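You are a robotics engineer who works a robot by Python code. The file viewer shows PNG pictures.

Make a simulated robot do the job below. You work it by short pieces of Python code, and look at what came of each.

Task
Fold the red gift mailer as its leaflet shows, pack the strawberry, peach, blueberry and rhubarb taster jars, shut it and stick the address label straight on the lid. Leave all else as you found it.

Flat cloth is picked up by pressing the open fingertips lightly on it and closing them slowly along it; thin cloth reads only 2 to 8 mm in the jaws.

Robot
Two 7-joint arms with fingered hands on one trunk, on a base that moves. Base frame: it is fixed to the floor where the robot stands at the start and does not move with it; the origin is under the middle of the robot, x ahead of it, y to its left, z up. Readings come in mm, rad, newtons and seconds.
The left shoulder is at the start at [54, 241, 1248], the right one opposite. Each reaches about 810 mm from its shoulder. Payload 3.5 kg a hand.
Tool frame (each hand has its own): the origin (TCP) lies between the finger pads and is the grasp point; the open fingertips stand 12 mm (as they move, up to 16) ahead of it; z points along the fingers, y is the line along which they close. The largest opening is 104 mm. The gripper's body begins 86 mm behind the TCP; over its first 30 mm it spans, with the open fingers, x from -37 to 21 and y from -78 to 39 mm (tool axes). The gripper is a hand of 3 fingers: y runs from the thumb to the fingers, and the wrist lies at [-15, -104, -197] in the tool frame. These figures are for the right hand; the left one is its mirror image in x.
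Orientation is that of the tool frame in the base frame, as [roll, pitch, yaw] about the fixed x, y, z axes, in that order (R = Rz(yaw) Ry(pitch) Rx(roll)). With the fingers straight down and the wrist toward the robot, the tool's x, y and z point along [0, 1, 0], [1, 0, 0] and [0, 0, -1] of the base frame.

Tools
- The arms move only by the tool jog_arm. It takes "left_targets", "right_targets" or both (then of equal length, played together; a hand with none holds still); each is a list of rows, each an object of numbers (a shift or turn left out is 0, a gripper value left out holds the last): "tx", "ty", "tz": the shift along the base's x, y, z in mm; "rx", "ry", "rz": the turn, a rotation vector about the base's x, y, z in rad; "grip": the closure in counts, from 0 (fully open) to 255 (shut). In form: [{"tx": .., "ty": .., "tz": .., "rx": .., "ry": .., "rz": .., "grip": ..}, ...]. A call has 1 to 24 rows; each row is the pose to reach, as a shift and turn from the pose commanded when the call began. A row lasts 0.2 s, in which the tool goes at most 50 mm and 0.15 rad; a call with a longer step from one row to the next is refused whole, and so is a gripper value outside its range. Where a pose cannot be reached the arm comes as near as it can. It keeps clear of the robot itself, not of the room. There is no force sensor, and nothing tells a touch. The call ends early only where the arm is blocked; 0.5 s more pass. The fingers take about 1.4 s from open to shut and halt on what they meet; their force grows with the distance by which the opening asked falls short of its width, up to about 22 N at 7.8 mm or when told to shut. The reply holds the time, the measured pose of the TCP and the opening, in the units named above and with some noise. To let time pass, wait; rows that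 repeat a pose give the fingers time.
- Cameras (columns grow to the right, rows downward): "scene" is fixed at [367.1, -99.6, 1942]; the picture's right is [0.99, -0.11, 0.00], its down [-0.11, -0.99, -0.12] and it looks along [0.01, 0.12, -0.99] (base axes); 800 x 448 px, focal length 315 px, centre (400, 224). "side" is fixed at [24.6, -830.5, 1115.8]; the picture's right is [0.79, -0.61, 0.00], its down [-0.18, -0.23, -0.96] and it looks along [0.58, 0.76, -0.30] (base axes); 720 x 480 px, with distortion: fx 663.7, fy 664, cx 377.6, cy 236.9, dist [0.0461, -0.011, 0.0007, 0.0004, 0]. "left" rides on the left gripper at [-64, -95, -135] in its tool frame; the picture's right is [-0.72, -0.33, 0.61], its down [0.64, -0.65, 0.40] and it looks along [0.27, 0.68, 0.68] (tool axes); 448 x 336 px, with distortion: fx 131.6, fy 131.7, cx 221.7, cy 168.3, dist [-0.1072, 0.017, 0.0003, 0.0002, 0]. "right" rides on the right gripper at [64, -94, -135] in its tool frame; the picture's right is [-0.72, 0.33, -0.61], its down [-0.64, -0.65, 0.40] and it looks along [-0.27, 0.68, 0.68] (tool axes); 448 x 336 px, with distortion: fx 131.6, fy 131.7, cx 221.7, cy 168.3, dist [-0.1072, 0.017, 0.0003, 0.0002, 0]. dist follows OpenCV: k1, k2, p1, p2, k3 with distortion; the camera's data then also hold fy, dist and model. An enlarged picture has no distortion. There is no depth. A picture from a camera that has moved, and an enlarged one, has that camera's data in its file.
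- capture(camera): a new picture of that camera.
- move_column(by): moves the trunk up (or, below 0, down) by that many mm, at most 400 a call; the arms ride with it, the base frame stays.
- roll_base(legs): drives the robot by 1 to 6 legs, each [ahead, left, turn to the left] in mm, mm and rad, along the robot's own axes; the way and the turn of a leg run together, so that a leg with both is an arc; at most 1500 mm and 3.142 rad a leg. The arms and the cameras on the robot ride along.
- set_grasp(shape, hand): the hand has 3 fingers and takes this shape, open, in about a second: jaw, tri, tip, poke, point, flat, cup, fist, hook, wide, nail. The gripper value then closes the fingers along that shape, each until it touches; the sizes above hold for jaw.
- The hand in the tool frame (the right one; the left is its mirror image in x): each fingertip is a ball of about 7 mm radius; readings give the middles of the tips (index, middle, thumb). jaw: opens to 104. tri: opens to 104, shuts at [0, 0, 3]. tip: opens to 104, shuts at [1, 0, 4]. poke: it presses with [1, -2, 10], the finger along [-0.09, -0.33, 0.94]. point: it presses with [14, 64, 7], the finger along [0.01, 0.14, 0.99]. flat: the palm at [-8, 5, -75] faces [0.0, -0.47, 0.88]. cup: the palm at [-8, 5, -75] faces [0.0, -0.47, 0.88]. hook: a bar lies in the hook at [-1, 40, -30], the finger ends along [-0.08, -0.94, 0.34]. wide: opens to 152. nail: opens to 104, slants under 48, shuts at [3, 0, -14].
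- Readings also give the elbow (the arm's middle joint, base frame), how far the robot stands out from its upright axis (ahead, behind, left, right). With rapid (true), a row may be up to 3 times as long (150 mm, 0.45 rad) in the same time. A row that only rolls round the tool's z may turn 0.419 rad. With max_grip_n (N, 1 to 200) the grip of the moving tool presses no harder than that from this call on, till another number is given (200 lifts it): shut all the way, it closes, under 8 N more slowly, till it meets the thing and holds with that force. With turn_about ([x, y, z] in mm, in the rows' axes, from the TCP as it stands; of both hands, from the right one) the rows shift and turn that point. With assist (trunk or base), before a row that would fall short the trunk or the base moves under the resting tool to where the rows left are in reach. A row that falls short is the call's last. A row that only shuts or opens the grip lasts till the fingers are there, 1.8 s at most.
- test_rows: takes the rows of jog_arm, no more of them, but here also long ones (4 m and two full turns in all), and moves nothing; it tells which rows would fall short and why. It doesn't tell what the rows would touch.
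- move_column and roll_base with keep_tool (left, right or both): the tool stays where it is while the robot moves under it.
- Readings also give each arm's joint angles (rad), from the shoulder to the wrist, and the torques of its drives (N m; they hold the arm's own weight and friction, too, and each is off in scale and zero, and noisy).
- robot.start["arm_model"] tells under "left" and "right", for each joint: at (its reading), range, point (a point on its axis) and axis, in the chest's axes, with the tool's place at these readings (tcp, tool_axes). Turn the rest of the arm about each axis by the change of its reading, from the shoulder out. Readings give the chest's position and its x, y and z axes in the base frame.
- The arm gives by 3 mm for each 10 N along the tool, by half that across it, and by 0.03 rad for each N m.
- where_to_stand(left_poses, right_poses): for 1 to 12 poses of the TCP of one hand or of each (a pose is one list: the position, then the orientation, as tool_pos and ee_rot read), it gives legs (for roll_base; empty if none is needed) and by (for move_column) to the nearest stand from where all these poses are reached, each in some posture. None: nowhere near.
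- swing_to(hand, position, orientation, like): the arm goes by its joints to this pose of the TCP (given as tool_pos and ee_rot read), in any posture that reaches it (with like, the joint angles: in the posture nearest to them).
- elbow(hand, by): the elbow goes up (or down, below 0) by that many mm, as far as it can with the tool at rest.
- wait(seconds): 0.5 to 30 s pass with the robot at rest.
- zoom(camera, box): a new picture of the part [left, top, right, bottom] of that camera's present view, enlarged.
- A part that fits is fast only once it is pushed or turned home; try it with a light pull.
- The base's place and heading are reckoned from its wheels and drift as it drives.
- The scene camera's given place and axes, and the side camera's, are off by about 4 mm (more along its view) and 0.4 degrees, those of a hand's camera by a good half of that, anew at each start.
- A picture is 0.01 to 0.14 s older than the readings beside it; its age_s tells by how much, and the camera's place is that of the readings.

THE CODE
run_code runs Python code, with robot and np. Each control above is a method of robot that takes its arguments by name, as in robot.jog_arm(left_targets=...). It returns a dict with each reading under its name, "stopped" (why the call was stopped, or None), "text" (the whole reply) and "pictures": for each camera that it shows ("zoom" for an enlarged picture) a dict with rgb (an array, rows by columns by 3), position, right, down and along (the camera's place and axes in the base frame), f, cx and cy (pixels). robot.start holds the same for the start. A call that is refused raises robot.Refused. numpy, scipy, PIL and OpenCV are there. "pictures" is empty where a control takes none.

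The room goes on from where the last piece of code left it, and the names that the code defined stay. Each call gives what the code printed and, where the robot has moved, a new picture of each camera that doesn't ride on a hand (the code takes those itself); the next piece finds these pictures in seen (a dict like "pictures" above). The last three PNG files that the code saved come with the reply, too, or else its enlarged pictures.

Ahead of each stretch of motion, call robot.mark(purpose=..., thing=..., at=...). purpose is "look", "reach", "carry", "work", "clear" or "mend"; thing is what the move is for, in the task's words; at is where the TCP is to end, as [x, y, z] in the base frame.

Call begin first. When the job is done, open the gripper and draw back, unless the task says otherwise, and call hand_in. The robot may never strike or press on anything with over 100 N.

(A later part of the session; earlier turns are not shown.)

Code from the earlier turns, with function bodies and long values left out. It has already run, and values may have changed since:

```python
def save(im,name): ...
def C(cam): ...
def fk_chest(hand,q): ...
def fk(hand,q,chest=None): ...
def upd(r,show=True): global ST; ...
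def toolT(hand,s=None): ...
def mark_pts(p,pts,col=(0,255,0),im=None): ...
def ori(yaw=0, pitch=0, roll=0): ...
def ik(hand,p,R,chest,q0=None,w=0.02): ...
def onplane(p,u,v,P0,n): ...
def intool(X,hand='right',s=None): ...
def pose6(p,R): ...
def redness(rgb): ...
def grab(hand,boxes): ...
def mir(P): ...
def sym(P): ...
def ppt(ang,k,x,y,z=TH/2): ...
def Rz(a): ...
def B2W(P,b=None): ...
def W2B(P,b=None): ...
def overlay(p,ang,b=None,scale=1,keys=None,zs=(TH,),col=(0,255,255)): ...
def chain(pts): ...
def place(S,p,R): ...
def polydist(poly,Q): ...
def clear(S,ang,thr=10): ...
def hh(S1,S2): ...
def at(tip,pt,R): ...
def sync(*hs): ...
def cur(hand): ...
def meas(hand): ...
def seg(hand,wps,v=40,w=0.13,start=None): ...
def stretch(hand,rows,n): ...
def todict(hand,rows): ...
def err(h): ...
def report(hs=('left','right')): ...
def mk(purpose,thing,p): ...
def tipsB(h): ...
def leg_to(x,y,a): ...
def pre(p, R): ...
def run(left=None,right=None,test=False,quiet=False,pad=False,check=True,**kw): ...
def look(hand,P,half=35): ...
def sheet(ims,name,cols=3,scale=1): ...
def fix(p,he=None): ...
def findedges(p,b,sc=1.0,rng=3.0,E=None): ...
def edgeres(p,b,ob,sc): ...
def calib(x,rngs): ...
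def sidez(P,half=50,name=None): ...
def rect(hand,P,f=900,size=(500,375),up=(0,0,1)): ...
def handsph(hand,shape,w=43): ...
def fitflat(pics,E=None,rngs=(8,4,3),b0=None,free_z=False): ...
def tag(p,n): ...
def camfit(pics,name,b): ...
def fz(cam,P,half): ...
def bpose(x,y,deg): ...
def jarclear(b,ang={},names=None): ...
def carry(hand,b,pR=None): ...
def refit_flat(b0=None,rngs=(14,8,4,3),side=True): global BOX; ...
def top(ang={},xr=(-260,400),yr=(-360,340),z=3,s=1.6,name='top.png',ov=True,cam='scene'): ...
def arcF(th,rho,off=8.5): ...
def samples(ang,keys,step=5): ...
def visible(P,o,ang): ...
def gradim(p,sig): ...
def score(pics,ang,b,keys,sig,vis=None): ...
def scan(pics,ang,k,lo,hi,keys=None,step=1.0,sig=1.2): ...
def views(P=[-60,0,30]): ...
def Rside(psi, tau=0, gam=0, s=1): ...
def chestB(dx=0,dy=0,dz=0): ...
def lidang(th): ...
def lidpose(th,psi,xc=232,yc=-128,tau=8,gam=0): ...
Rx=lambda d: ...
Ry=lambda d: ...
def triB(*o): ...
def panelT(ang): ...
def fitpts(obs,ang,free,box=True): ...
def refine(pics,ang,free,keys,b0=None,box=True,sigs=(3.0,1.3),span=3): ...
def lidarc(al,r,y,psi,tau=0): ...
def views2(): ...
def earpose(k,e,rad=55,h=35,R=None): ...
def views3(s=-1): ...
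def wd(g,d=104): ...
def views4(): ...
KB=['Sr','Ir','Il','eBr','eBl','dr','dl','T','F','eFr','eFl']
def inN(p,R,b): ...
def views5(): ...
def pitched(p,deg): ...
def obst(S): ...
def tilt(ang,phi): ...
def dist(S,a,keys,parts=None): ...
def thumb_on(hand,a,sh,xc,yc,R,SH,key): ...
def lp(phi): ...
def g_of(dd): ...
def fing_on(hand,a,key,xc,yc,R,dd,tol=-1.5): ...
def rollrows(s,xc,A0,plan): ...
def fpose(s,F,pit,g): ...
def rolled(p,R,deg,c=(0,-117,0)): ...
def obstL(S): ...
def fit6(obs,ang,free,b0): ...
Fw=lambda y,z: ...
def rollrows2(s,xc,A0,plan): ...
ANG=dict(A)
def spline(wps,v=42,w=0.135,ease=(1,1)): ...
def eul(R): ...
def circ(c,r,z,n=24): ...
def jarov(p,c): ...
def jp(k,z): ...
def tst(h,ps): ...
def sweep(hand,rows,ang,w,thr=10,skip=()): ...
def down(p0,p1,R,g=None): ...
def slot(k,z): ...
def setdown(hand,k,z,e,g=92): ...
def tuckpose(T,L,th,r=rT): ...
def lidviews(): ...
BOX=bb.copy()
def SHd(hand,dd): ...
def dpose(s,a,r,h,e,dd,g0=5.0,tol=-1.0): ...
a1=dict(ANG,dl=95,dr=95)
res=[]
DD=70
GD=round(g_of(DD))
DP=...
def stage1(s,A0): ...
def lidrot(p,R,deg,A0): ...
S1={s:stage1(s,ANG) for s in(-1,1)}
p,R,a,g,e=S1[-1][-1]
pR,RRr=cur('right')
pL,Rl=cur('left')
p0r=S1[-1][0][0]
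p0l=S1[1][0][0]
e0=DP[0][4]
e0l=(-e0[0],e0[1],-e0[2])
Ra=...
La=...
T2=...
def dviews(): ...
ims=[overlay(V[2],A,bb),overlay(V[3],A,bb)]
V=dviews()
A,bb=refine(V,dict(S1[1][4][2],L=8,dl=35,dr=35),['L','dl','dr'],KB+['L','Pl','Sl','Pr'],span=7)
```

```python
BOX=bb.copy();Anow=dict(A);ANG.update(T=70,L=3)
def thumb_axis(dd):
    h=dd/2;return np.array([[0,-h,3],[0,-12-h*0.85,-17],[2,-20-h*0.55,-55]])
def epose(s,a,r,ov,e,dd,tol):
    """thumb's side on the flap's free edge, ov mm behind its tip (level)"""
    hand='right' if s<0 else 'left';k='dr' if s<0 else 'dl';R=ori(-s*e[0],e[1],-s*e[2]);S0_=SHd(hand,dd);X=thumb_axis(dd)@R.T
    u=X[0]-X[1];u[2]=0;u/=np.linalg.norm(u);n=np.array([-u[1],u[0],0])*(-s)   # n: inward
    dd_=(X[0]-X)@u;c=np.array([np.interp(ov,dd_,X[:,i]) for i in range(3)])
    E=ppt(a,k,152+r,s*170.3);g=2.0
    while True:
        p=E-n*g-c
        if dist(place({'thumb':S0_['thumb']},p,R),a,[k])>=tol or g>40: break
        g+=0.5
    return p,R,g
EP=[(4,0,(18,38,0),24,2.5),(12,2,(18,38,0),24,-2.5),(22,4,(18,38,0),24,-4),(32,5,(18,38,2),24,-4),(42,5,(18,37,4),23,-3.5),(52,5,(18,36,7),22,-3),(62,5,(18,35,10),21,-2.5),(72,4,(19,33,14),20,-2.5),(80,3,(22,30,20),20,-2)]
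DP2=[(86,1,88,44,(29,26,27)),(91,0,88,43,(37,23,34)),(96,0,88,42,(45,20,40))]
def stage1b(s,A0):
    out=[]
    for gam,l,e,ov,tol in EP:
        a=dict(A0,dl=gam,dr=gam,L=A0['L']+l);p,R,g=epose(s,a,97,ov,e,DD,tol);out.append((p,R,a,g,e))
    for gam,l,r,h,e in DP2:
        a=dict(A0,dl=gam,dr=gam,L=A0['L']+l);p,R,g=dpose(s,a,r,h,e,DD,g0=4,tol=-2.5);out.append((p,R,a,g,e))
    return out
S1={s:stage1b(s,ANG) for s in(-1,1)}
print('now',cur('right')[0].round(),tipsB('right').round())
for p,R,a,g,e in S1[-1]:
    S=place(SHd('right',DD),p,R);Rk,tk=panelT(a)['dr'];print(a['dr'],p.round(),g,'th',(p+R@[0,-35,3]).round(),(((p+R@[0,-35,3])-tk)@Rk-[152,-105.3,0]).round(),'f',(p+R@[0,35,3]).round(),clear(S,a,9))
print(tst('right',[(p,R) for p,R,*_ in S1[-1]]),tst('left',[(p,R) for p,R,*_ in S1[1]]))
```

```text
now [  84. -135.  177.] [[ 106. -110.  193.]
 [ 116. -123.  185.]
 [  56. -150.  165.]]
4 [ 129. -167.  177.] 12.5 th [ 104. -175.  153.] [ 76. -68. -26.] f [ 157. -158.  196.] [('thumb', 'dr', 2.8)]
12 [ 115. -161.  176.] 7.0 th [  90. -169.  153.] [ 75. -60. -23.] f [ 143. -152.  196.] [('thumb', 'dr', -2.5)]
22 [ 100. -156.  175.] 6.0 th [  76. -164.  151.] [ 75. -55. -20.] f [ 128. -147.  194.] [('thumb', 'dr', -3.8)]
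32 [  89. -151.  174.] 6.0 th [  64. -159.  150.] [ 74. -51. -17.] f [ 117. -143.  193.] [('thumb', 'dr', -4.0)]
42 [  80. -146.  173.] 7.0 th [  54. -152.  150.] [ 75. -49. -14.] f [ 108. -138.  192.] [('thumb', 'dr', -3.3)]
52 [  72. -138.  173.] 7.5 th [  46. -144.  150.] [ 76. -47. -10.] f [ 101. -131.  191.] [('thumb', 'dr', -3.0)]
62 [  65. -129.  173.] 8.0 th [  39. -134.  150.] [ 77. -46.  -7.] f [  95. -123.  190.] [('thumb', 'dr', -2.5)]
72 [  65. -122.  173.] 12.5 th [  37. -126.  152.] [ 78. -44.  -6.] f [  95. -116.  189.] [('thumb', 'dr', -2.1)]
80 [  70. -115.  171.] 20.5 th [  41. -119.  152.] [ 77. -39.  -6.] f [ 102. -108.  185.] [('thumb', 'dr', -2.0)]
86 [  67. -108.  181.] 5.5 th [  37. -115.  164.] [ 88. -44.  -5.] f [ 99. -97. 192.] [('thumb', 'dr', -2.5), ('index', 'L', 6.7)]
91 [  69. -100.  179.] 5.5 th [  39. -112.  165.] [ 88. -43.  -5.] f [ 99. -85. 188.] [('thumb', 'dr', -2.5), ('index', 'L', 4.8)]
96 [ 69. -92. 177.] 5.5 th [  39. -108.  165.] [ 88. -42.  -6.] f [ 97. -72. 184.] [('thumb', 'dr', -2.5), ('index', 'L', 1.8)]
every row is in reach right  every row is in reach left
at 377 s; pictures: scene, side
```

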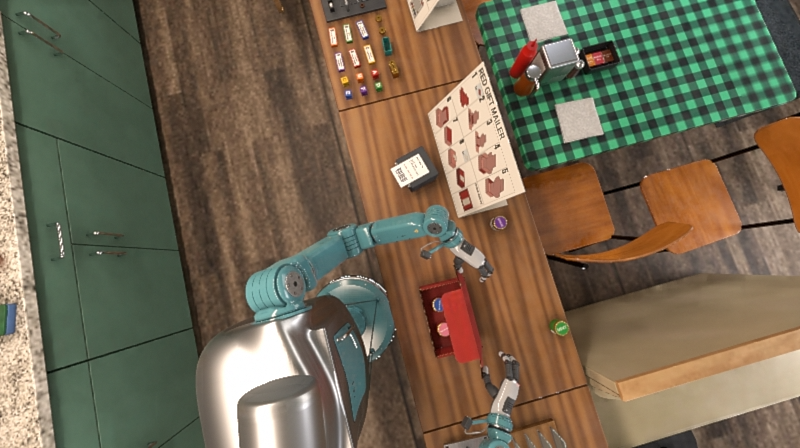

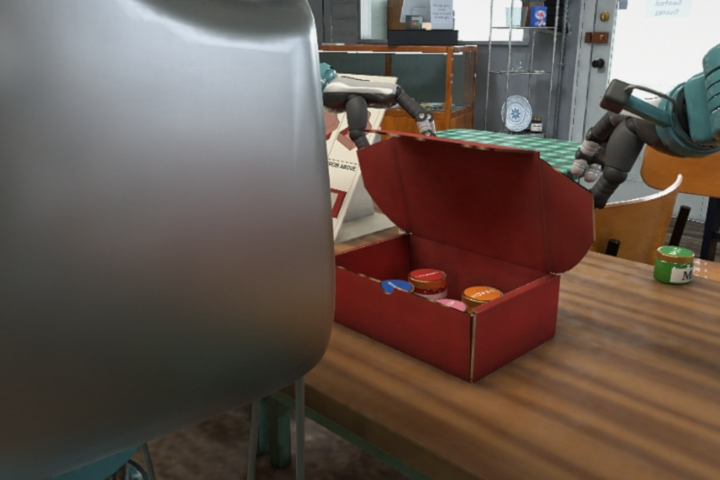

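```python
rows={}
for s,h in((-1,'right'),(1,'left')):
    p,R=cur(h);t=S1[s][0];e=t[4]
    rows[h]=spline([(p,eul(R),None),(p*0.45+t[0]*0.55+[4,-s*5,0],(-s*32,31,-s*12),None),(t[0],(-s*e[0],e[1],0),None)],v=18,w=0.13)
mk('mend','red gift mailer, dust flaps',S1[-1][0][0])
run(**rows)
V=dviews();A,bb=refine(V,ANG,['L','dl','dr','T'],KB+['L','Pl','Sl','Pr'],span=5)
Z2=[rect('left',[80,165,165],700,size=(720,560)),rect('right',[80,-165,165],700,size=(720,560))]
sheet([overlay(p,A,bb) for p in Z2+V[2:]],'v.png',cols=2)
```

```text
t 378.7
left tcp [128.5 169.1 178.1] err [-0.2  2.   1.2] [ 0.1 -0.1 -0.1] w 54.9 tips [[-6.3, 34.4, 4.1], [11.5, 33.6, 4.5], [-0.4, -36.5, 3.3]] tq [10.18, 0.57, 0.68, 6.28, 0.54, -0.85, -0.03]
right tcp [ 126.8 -167.6  179.5] err [-2.  -0.4  2.6] [ 0.1 -0.   0.2] w 55.1 tips [[6.6, 35.1, 4.3], [-11.8, 33.6, 4.2], [-0.2, -36.2, 2.8]] tq [10.61, 1.22, 5.47, 1.2, -0.45, -0.22, 0.11]
{'L': 8.8, 'dl': 5.0, 'dr': 5.9, 'T': 65.7} move [0.3 0.2 0. ] 0.0 score 904
at 379 s; pictures: scene, side, v.png
```

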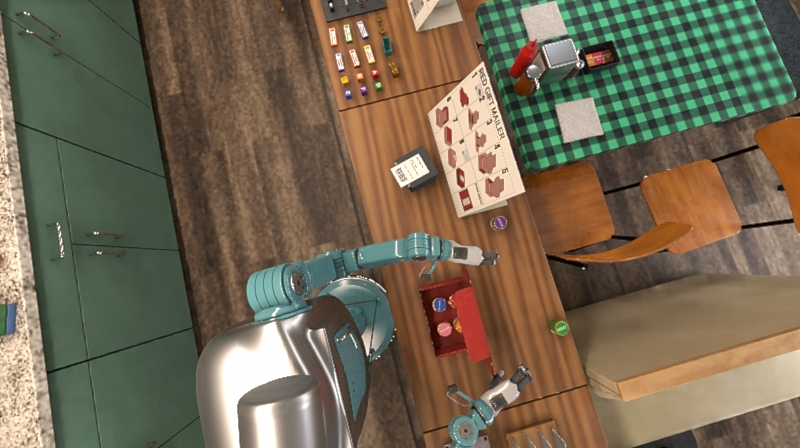

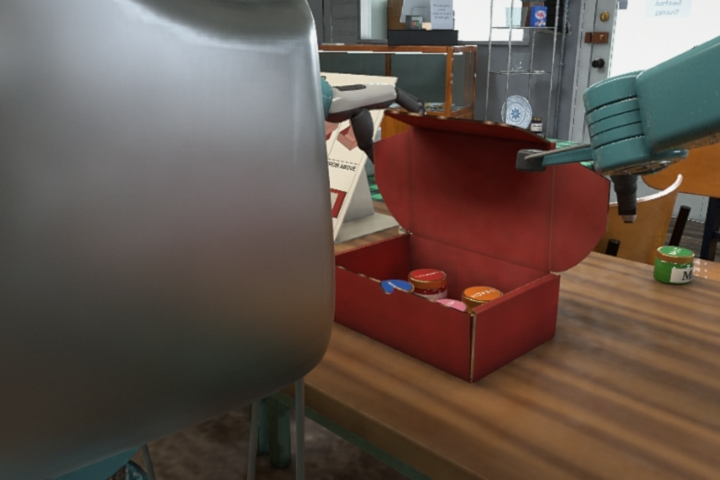

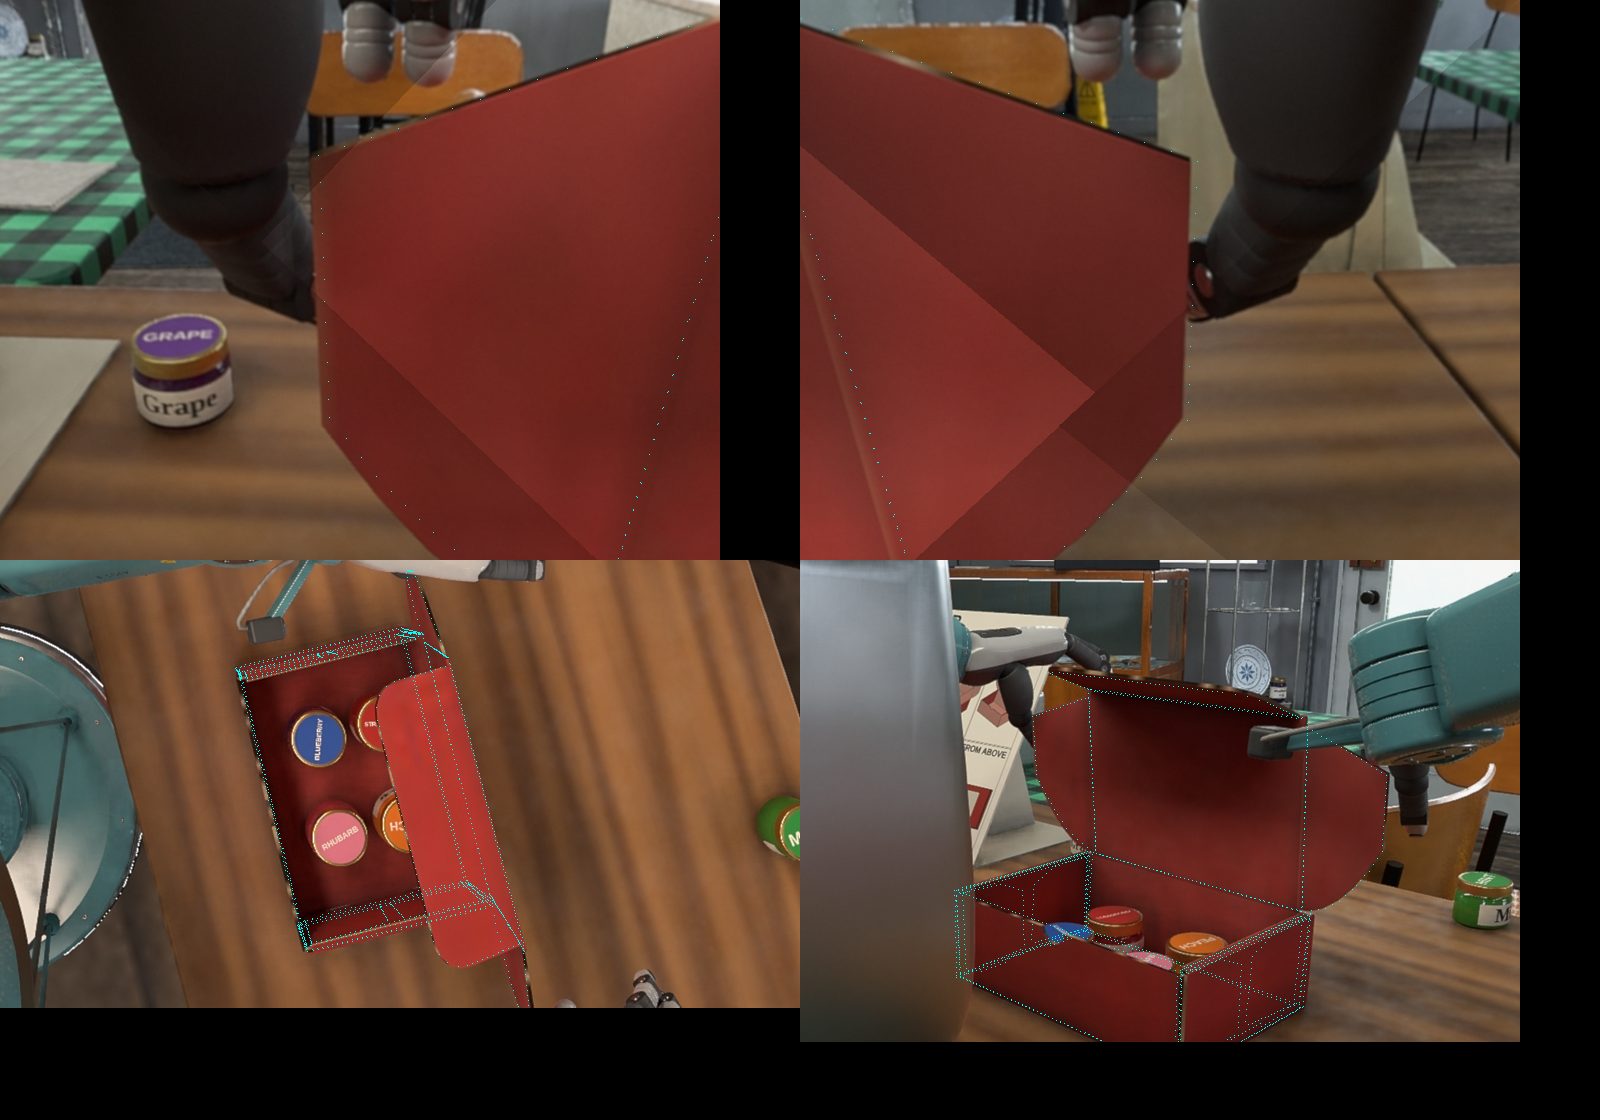

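```python
ANG.update(L=7,T=67)
EP=[(6,1,(18,38,0),28,-1),(13,2,(18,38,0),26,-3.5),(22,3,(18,38,0),25,-4.5),(32,3,(18,38,2),24,-4),(42,3,(18,37,4),23,-3.5),(52,3,(18,36,7),22,-3),(62,3,(18,35,10),21,-2.5)]
DP2=[(72,2,78,45,(19,33,14)),(80,1,82,44,(22,30,20)),(86,0,85,44,(29,26,27)),(91,0,87,43,(37,23,34)),(96,0,88,42,(45,20,40))]
def stage1b(s,A0):
    out=[]
    for gam,l,e,ov,tol in EP:
        a=dict(A0,dl=gam,dr=gam,L=A0['L']+l);p,R,g=epose(s,a,93,ov,e,DD,tol);out.append((p,R,a,g,e))
    for gam,l,r,h,e in DP2:
        a=dict(A0,dl=gam,dr=gam,L=A0['L']+l);p,R,g=dpose(s,a,r,h,e,DD,g0=4,tol=-2.5);out.append((p,R,a,g,e))
    return out
S1={s:stage1b(s,ANG) for s in(-1,1)}
print([p.round().tolist() for p,*_ in S1[-1]])
off={1:np.array([0,-1.5,-1.]),-1:np.array([1,0,-2.])}
mk('work','red gift mailer, dust flaps',S1[-1][-1][0])
run(left=seg('left',[(p+off[1],R,None) for p,R,*_ in S1[1][:5]],v=15),right=seg('right',[(p+off[-1],R,None) for p,R,*_ in S1[-1][:5]],v=15))
V=dviews();A,bb=refine(V,dict(ANG,L=14,dl=35,dr=35),['L','dl','dr'],KB+['L','Pl','Sl','Pr'],span=7)
sheet([overlay(p,A,bb) for p in V],'v.png',cols=2)
```

```text
[[121.0, -163.0, 166.0], [109.0, -160.0, 168.0], [97.0, -156.0, 168.0], [86.0, -152.0, 168.0], [77.0, -146.0, 167.0], [69.0, -138.0, 167.0], [63.0, -129.0, 166.0], [61.0, -122.0, 172.0], [62.0, -115.0, 174.0], [63.0, -108.0, 175.0], [63.0, -100.0, 175.0], [63.0, -92.0, 173.0]]
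t 380.5
left tcp [ 77.5 146.5 166.1] err [ 0.7  2.3 -0.5] [ 0.3 -0.3 -0.1] w 54.7 tips [[-6.3, 34.4, 4.1], [11.5, 33.6, 4.5], [-0.7, -35.5, 3.3]] tq [8.35, -1.33, -0.54, 6.39, 0.84, -0.64, 0.18]
right tcp [  76.7 -145.8  167.3] err [-1.1 -0.1  1.9] [-0.5 -0.2 -0. ] w 55.2 tips [[6.6, 35.1, 4.3], [-11.8, 33.6, 4.2], [1.4, -35.1, 3.2]] tq [10.22, 0.12, 5.39, 3.11, -0.62, 0.14, 0.23]
{'L': 6.1, 'dl': 48.5, 'dr': 45.7} move [-8.6 -1.1  0. ] 0.3 score 1083
at 380 s; pictures: scene, side, v.png
```

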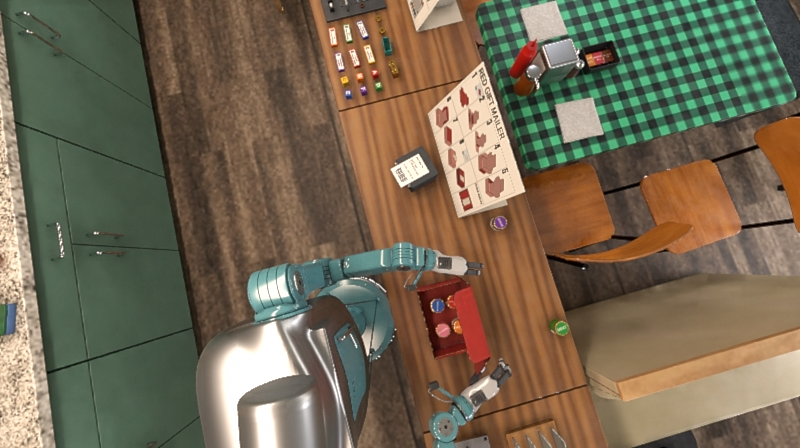

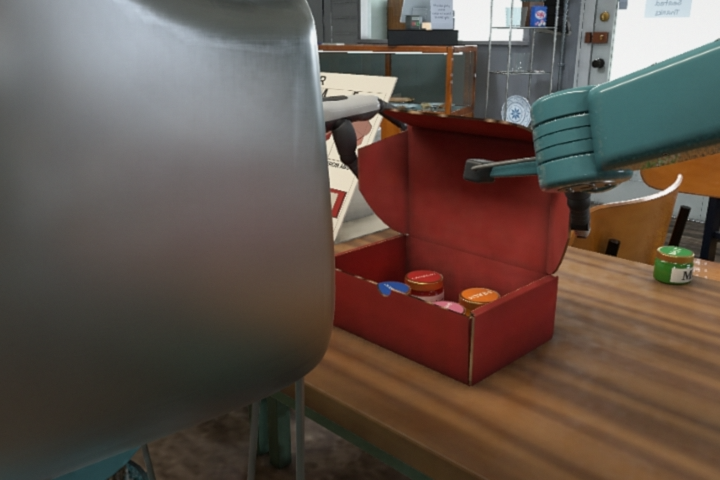

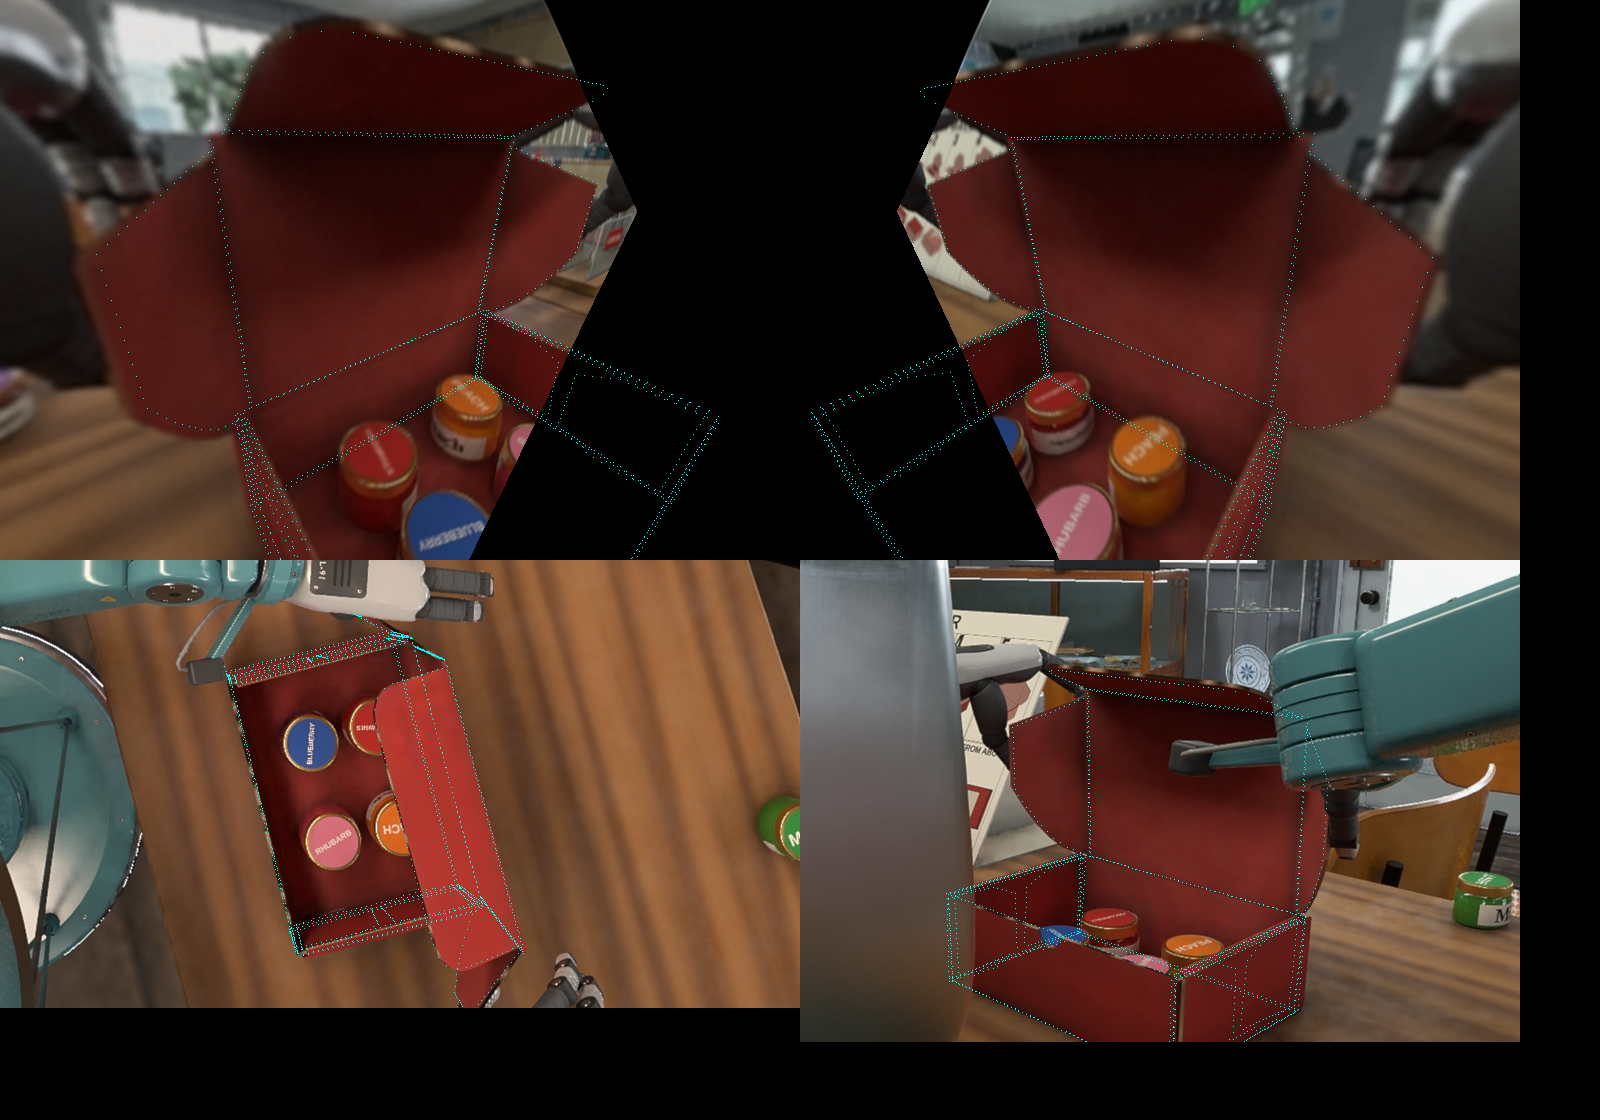

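```python
BOX=bb.copy();ANG.update(L=4.5)
EP=[(57,2,(18,36,8),22,-2),(66,2,(18,35,11),21,-2)]
DP2=[(74,2,80,46,(19,33,15)),(81,1,83,45,(23,30,21)),(86,1,85,44,(30,26,27)),(90,1,87,43,(37,23,34)),(95,1,88,42,(45,20,40))]
S1={s:stage1b(s,ANG) for s in(-1,1)}
print(cur('right')[0].round(),[p.round().tolist() for p,*_ in S1[-1]])
for p,R,a,g,e in S1[-1]: print(a['dr'],clear(place(SHd('right',DD),p,R),a,6))
mk('work','red gift mailer, dust flaps',S1[-1][-1][0])
run(left=seg('left',[(p+off[1],R,None) for p,R,*_ in S1[1]],v=15,w=0.14),right=seg('right',[(p+off[-1],R,None) for p,R,*_ in S1[-1]],v=15,w=0.14))
V=dviews();A,bb=refine(V,dict(ANG,L=6,dl=92,dr=92),['L','dl','dr'],KB+['L','Pl','Sl','Pr'],span=5)
sheet([overlay(p,A,bb) for p in V],'v.png',cols=2)
```

```text
[  86. -145.  165.] [[72.0, -134.0, 170.0], [67.0, -126.0, 170.0], [63.0, -121.0, 175.0], [64.0, -115.0, 177.0], [65.0, -107.0, 176.0], [65.0, -101.0, 176.0], [65.0, -93.0, 175.0]]
57 [('thumb', 'dr', -2.0)]
66 [('thumb', 'dr', -1.9)]
74 [('thumb', 'dr', -2.5)]
81 [('thumb', 'dr', -2.5)]
86 [('thumb', 'dr', -2.5)]
90 [('thumb', 'dr', -2.5)]
95 [('thumb', 'dr', -2.5), ('index', 'L', 2.7)]
t 383.4
left tcp [ 64.1  92.2 175.3] err [-0.8  0.9  1.6] [ 0.   0.2 -0.4] w 54.1 tips [[-6.3, 34.4, 4.1], [11.5, 33.6, 4.5], [-0.7, -35.5, 3.3]] tq [14.56, -0.11, 1.14, 6.2, 2.05, -0.57, 0.16]
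right tcp [ 64.1 -93.8 175.5] err [-1.7 -1.   2.8] [-0.  -0.2  0.4] w 54.6 tips [[6.6, 35.1, 4.3], [-11.8, 33.6, 4.2], [1.4, -35.1, 3.2]] tq [12.47, -0.42, 6.82, 1.74, 0.54, 0.36, 0.28]
{'L': 1.7, 'dl': 92.0, 'dr': 102.1} move [-15.8  -3.7   0. ] 1.0 score 1200
at 383 s; pictures: scene, side, v.png
```

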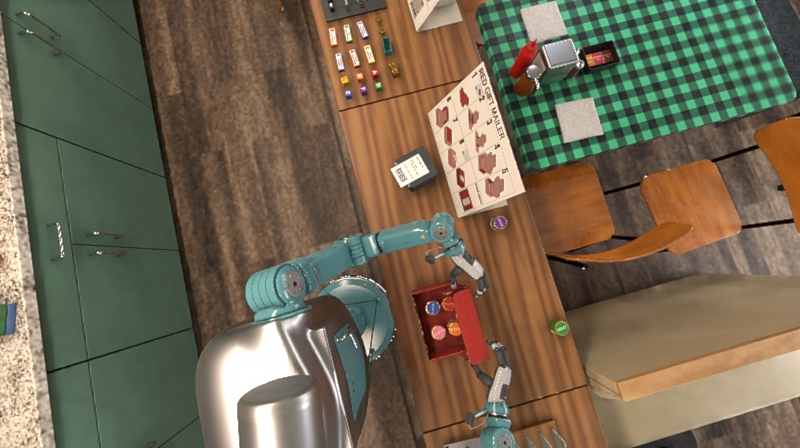

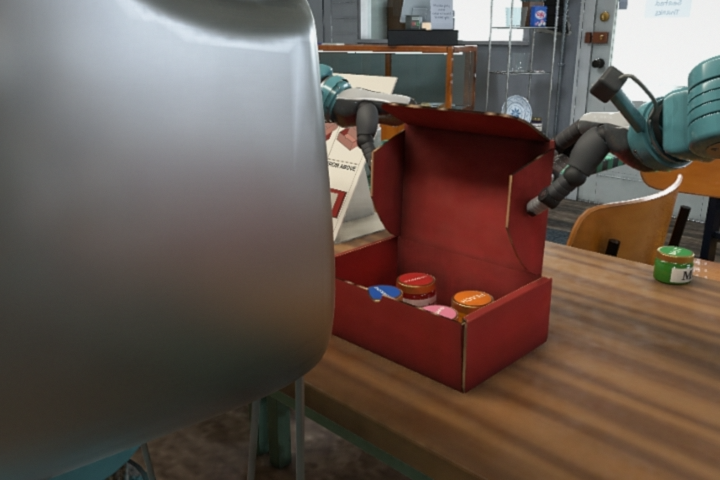

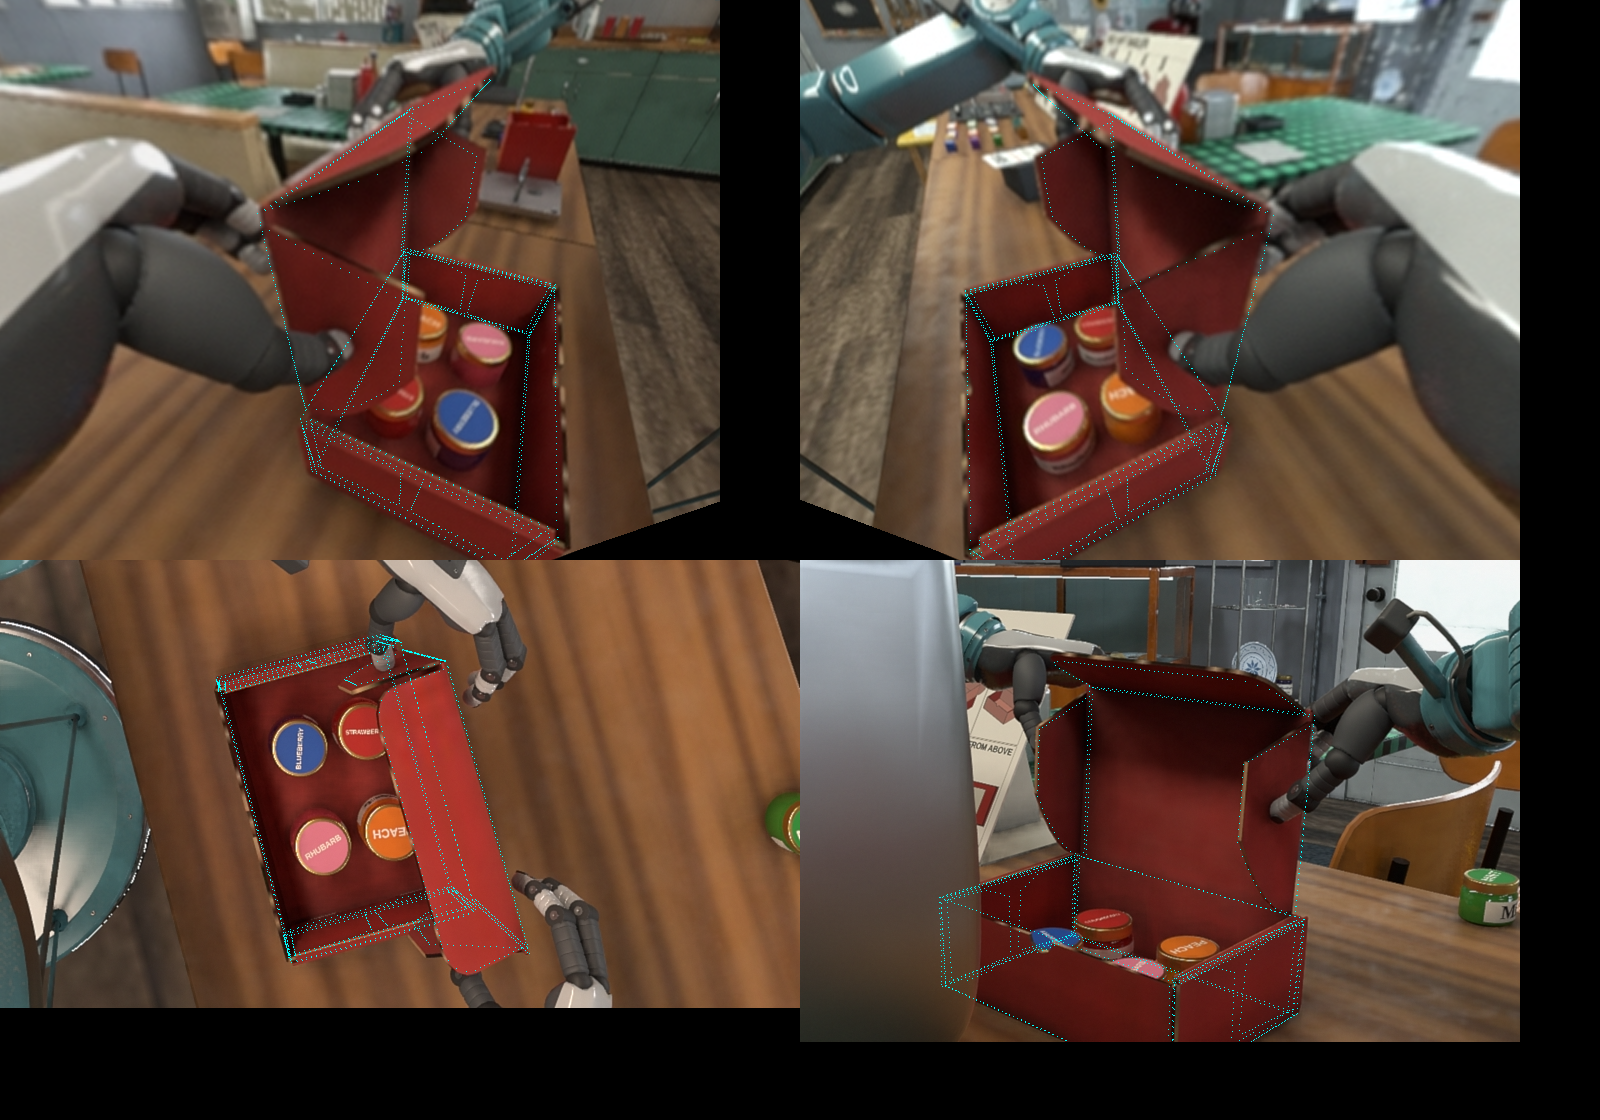

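```python
BOX=bb.copy();ANG.update(L=1.7)
print(tipsB('left').round(1),tipsB('right').round(1))
S2={}
for s,h in((-1,'right'),(1,'left')):
    rows=[]
    for d,r,hh_ in[(3,87,34),(9,86,36),(16,85,38),(23,85,39),(30,85,40),(37,85,41),(44,85,42),(51,85,42)]:
        a=dict(ANG,dl=97,dr=97);p,R,g=dpose(s,a,r,hh_,(45,20,40),DD,g0=4,tol=-2.5);p,R=lidrot(p,R,d,a);rows.append((p+off[s]*[1,0.5,1],R,None))
    S2[h]=rows
print([p.round().tolist() for p,R,g in S2['right']],cur('right')[0].round(1),cur('left')[0].round(1),S2['left'][0][0].round(1))
print(hh(place(SHd('left',DD),*S2['left'][-1][:2]),place(SHd('right',DD),*S2['right'][-1][:2])))
run(test=True,**S2)
mk('work','red gift mailer, lid',S2['right'][-1][0])
run(**{h:r[:4] for h,r in S2.items()})
V=dviews();A,bb=refine(V,dict(ANG,L=24,dl=96,dr=96),['L','dl','dr'],KB+['L','Pl','Sl','Pr'],span=5)
sheet([overlay(p,A,bb) for p in V],'v.png',cols=2)
```

```text
[[105.   70.2 185.3]
 [114.2  79.8 173.3]
 [ 51.8 110.7 164.1]] [[ 103.   -67.4  185.9]
 [ 111.7  -78.3  173.8]
 [  48.1 -106.1  164.8]]
[[74.0, -92.0, 174.0], [62.0, -92.0, 171.0], [49.0, -92.0, 167.0], [37.0, -92.0, 162.0], [26.0, -92.0, 155.0], [16.0, -91.0, 147.0], [7.0, -91.0, 138.0], [-0.0, -91.0, 128.0]] [ 80.1 -90.5 172.7] [ 82.4  93.6 173.7] [ 73.3  91.5 175. ]
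(118, 'index', 'index')
every row is in reach

t 385.1
left tcp [ 36.7  92.5 163.6] err [0.7 1.6 0.9] [ 0.2 -0.2 -0.3] w 54.2 tips [[-6.3, 34.4, 4.1], [11.5, 33.6, 4.5], [-0.2, -35.0, 2.8]] tq [8.62, 0.18, 1.04, 5.44, 1.17, -0.45, 0.0]
right tcp [ 35.  -91.8 164.7] err [-2.  -0.1  3. ] [-0.  -0.1  0.3] w 54.8 tips [[6.6, 35.1, 4.3], [-11.8, 33.6, 4.2], [0.4, -34.8, 2.9]] tq [8.08, 2.84, 4.94, 2.64, 0.23, 0.47, 0.15]
{'L': 18.8, 'dl': 96.0, 'dr': 103.3} move [-8.4 -3.4  0. ] 1.5 score 1133
at 385 s; pictures: scene, side, v.png
```

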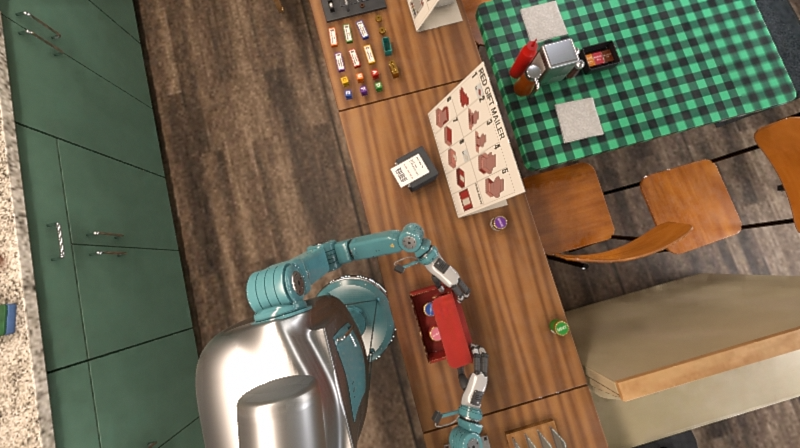

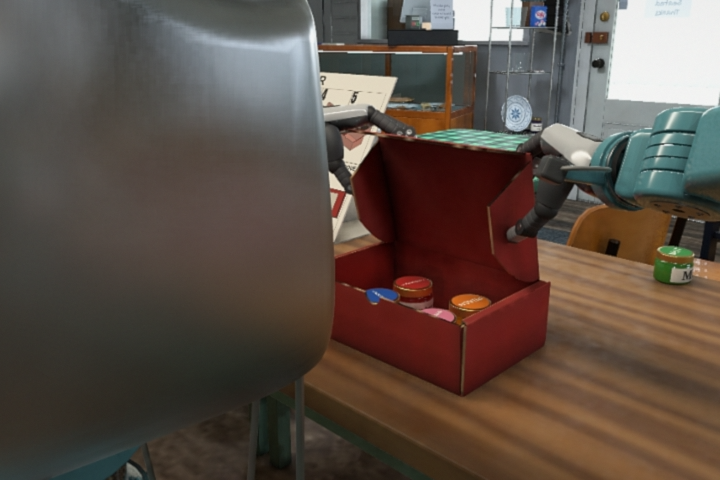

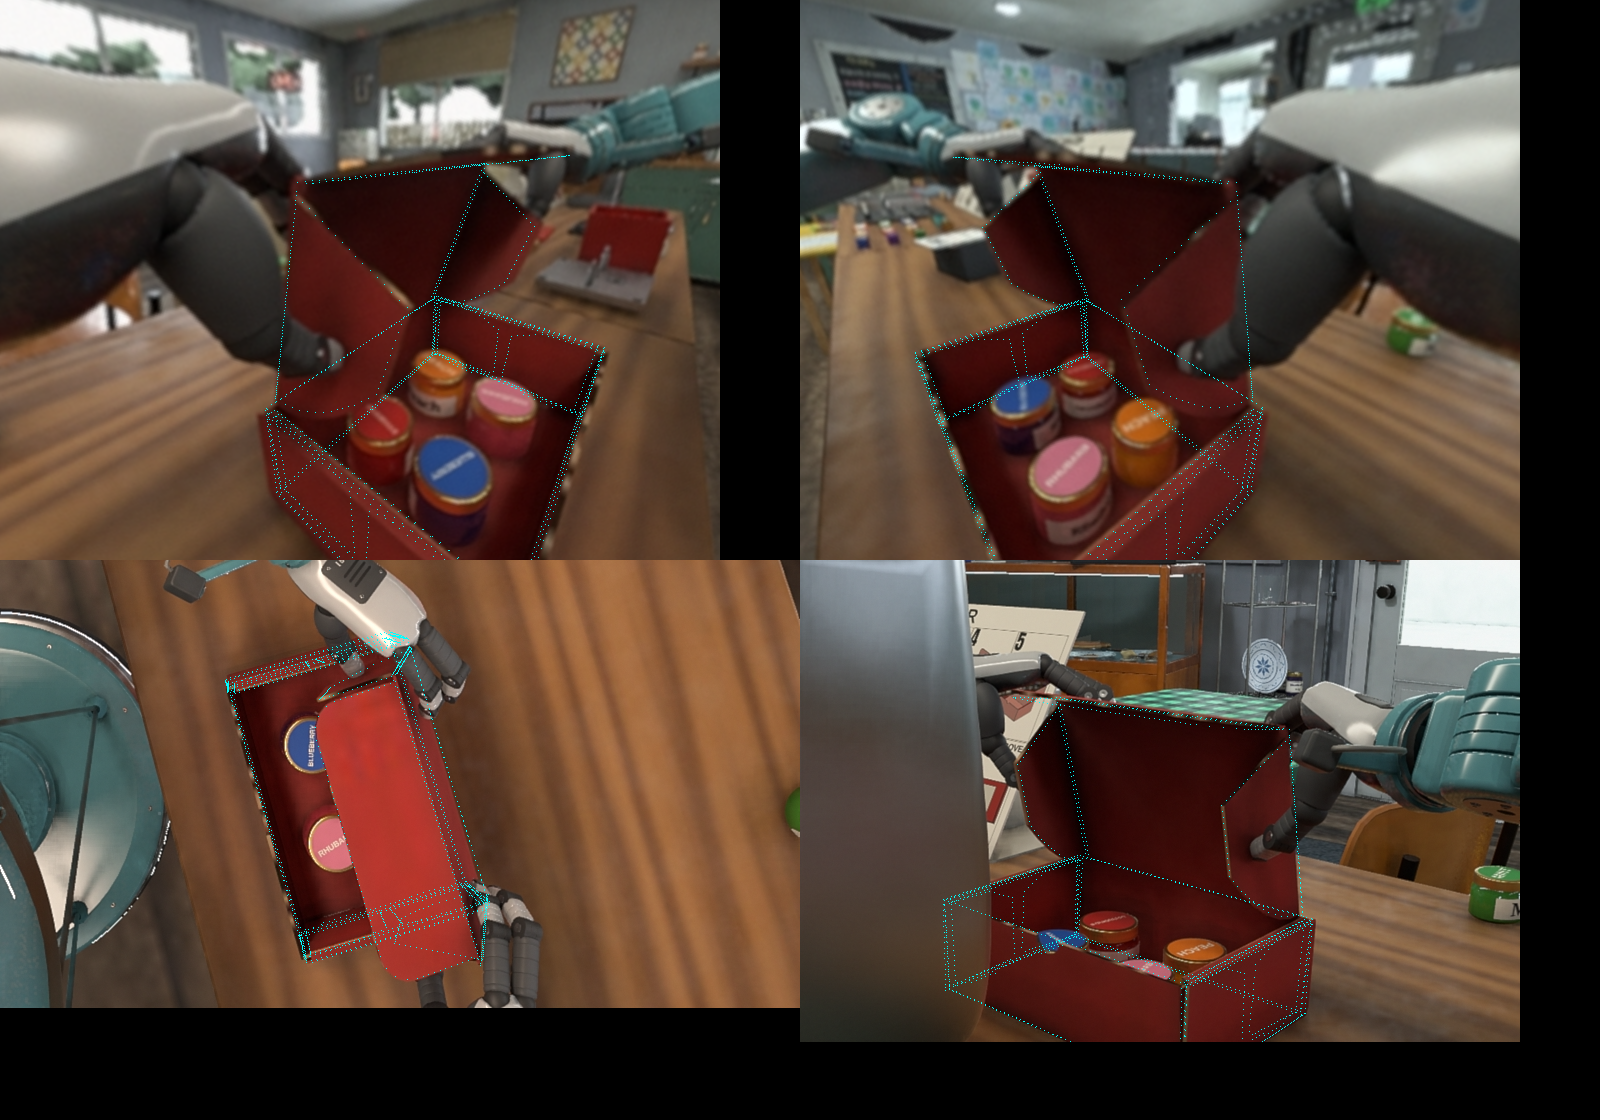

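```python
BOX=bb.copy()
print(tipsB('left').round(1),tipsB('right').round(1))
S2={}
for s,h in((-1,'right'),(1,'left')):
    rows=[]
    for d,r,hh_ in[(23,85,39),(30,85,40),(37,85,41),(44,85,42),(51,85,42)]:
        a=dict(ANG,dl=97,dr=97);p,R,g=dpose(s,a,r,hh_,(45,20,40),DD,g0=4,tol=-2.5);p,R=lidrot(p,R,d,a);rows.append((p+off[s]*[1,0.5,1]+[0,0,-1.5],R,None))
    S2[h]=rows
print(cur('right')[0].round(1),S2['right'][0][0].round(1),cur('left')[0].round(1),S2['left'][0][0].round(1))
mk('work','red gift mailer, lid',S2['right'][-1][0])
run(**S2)
def cviews(): return [rect('left',[0,30,100],330,size=(720,560)),rect('right',[0,-30,100],330,size=(720,560)),fz('scene',[0,0,100],90),fz('side',[0,0,100],200)]
V=cviews();A,bb=refine(V,dict(ANG,L=50,dl=96,dr=96),['L','dl','dr','T'],KB+['L','Pl','Sl','Pr'],span=5)
sheet([overlay(p,A,bb) for p in V],'v.png',cols=2)
```

```text
[[ 64.9  70.4 182.3]
 [ 78.1  79.8 174.8]
 [ 25.5 111.3 141.9]] [[  60.   -65.5  183.8]
 [  72.6  -76.6  176. ]
 [  18.1 -104.6  143.1]]
[ 43.  -89.4 161.7] [ 37.  -91.7 160.2] [ 46.9  93.2 162.7] [ 36.   90.9 161.2]
t 386.7
left tcp [ -1.5  92.1 128.8] err [-0.1  1.5  1.2] [ 0.1 -0.2  0.1] w 55.9 tips [[-5.7, 34.6, 4.2], [11.5, 33.6, 4.5], [0.2, -36.5, 2.9]] tq [4.64, 0.85, -0.04, 5.69, 0.85, 0.25, 0.09]
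right tcp [ -1.3 -90.9 128.1] err [-0.9  0.5  1.5] [-0.1 -0.1  0.1] w 55.3 tips [[5.3, 33.8, 4.3], [-11.8, 33.6, 4.2], [-0.4, -36.1, 2.7]] tq [4.27, 5.3, 2.85, 4.31, 0.28, 0.4, 0.1]
{'L': 52.0, 'dl': 102.6, 'dr': 100.4, 'T': 57.1} move [-2.  -0.7  0. ] -0.4 score 991
at 387 s; pictures: scene, side, v.png
```

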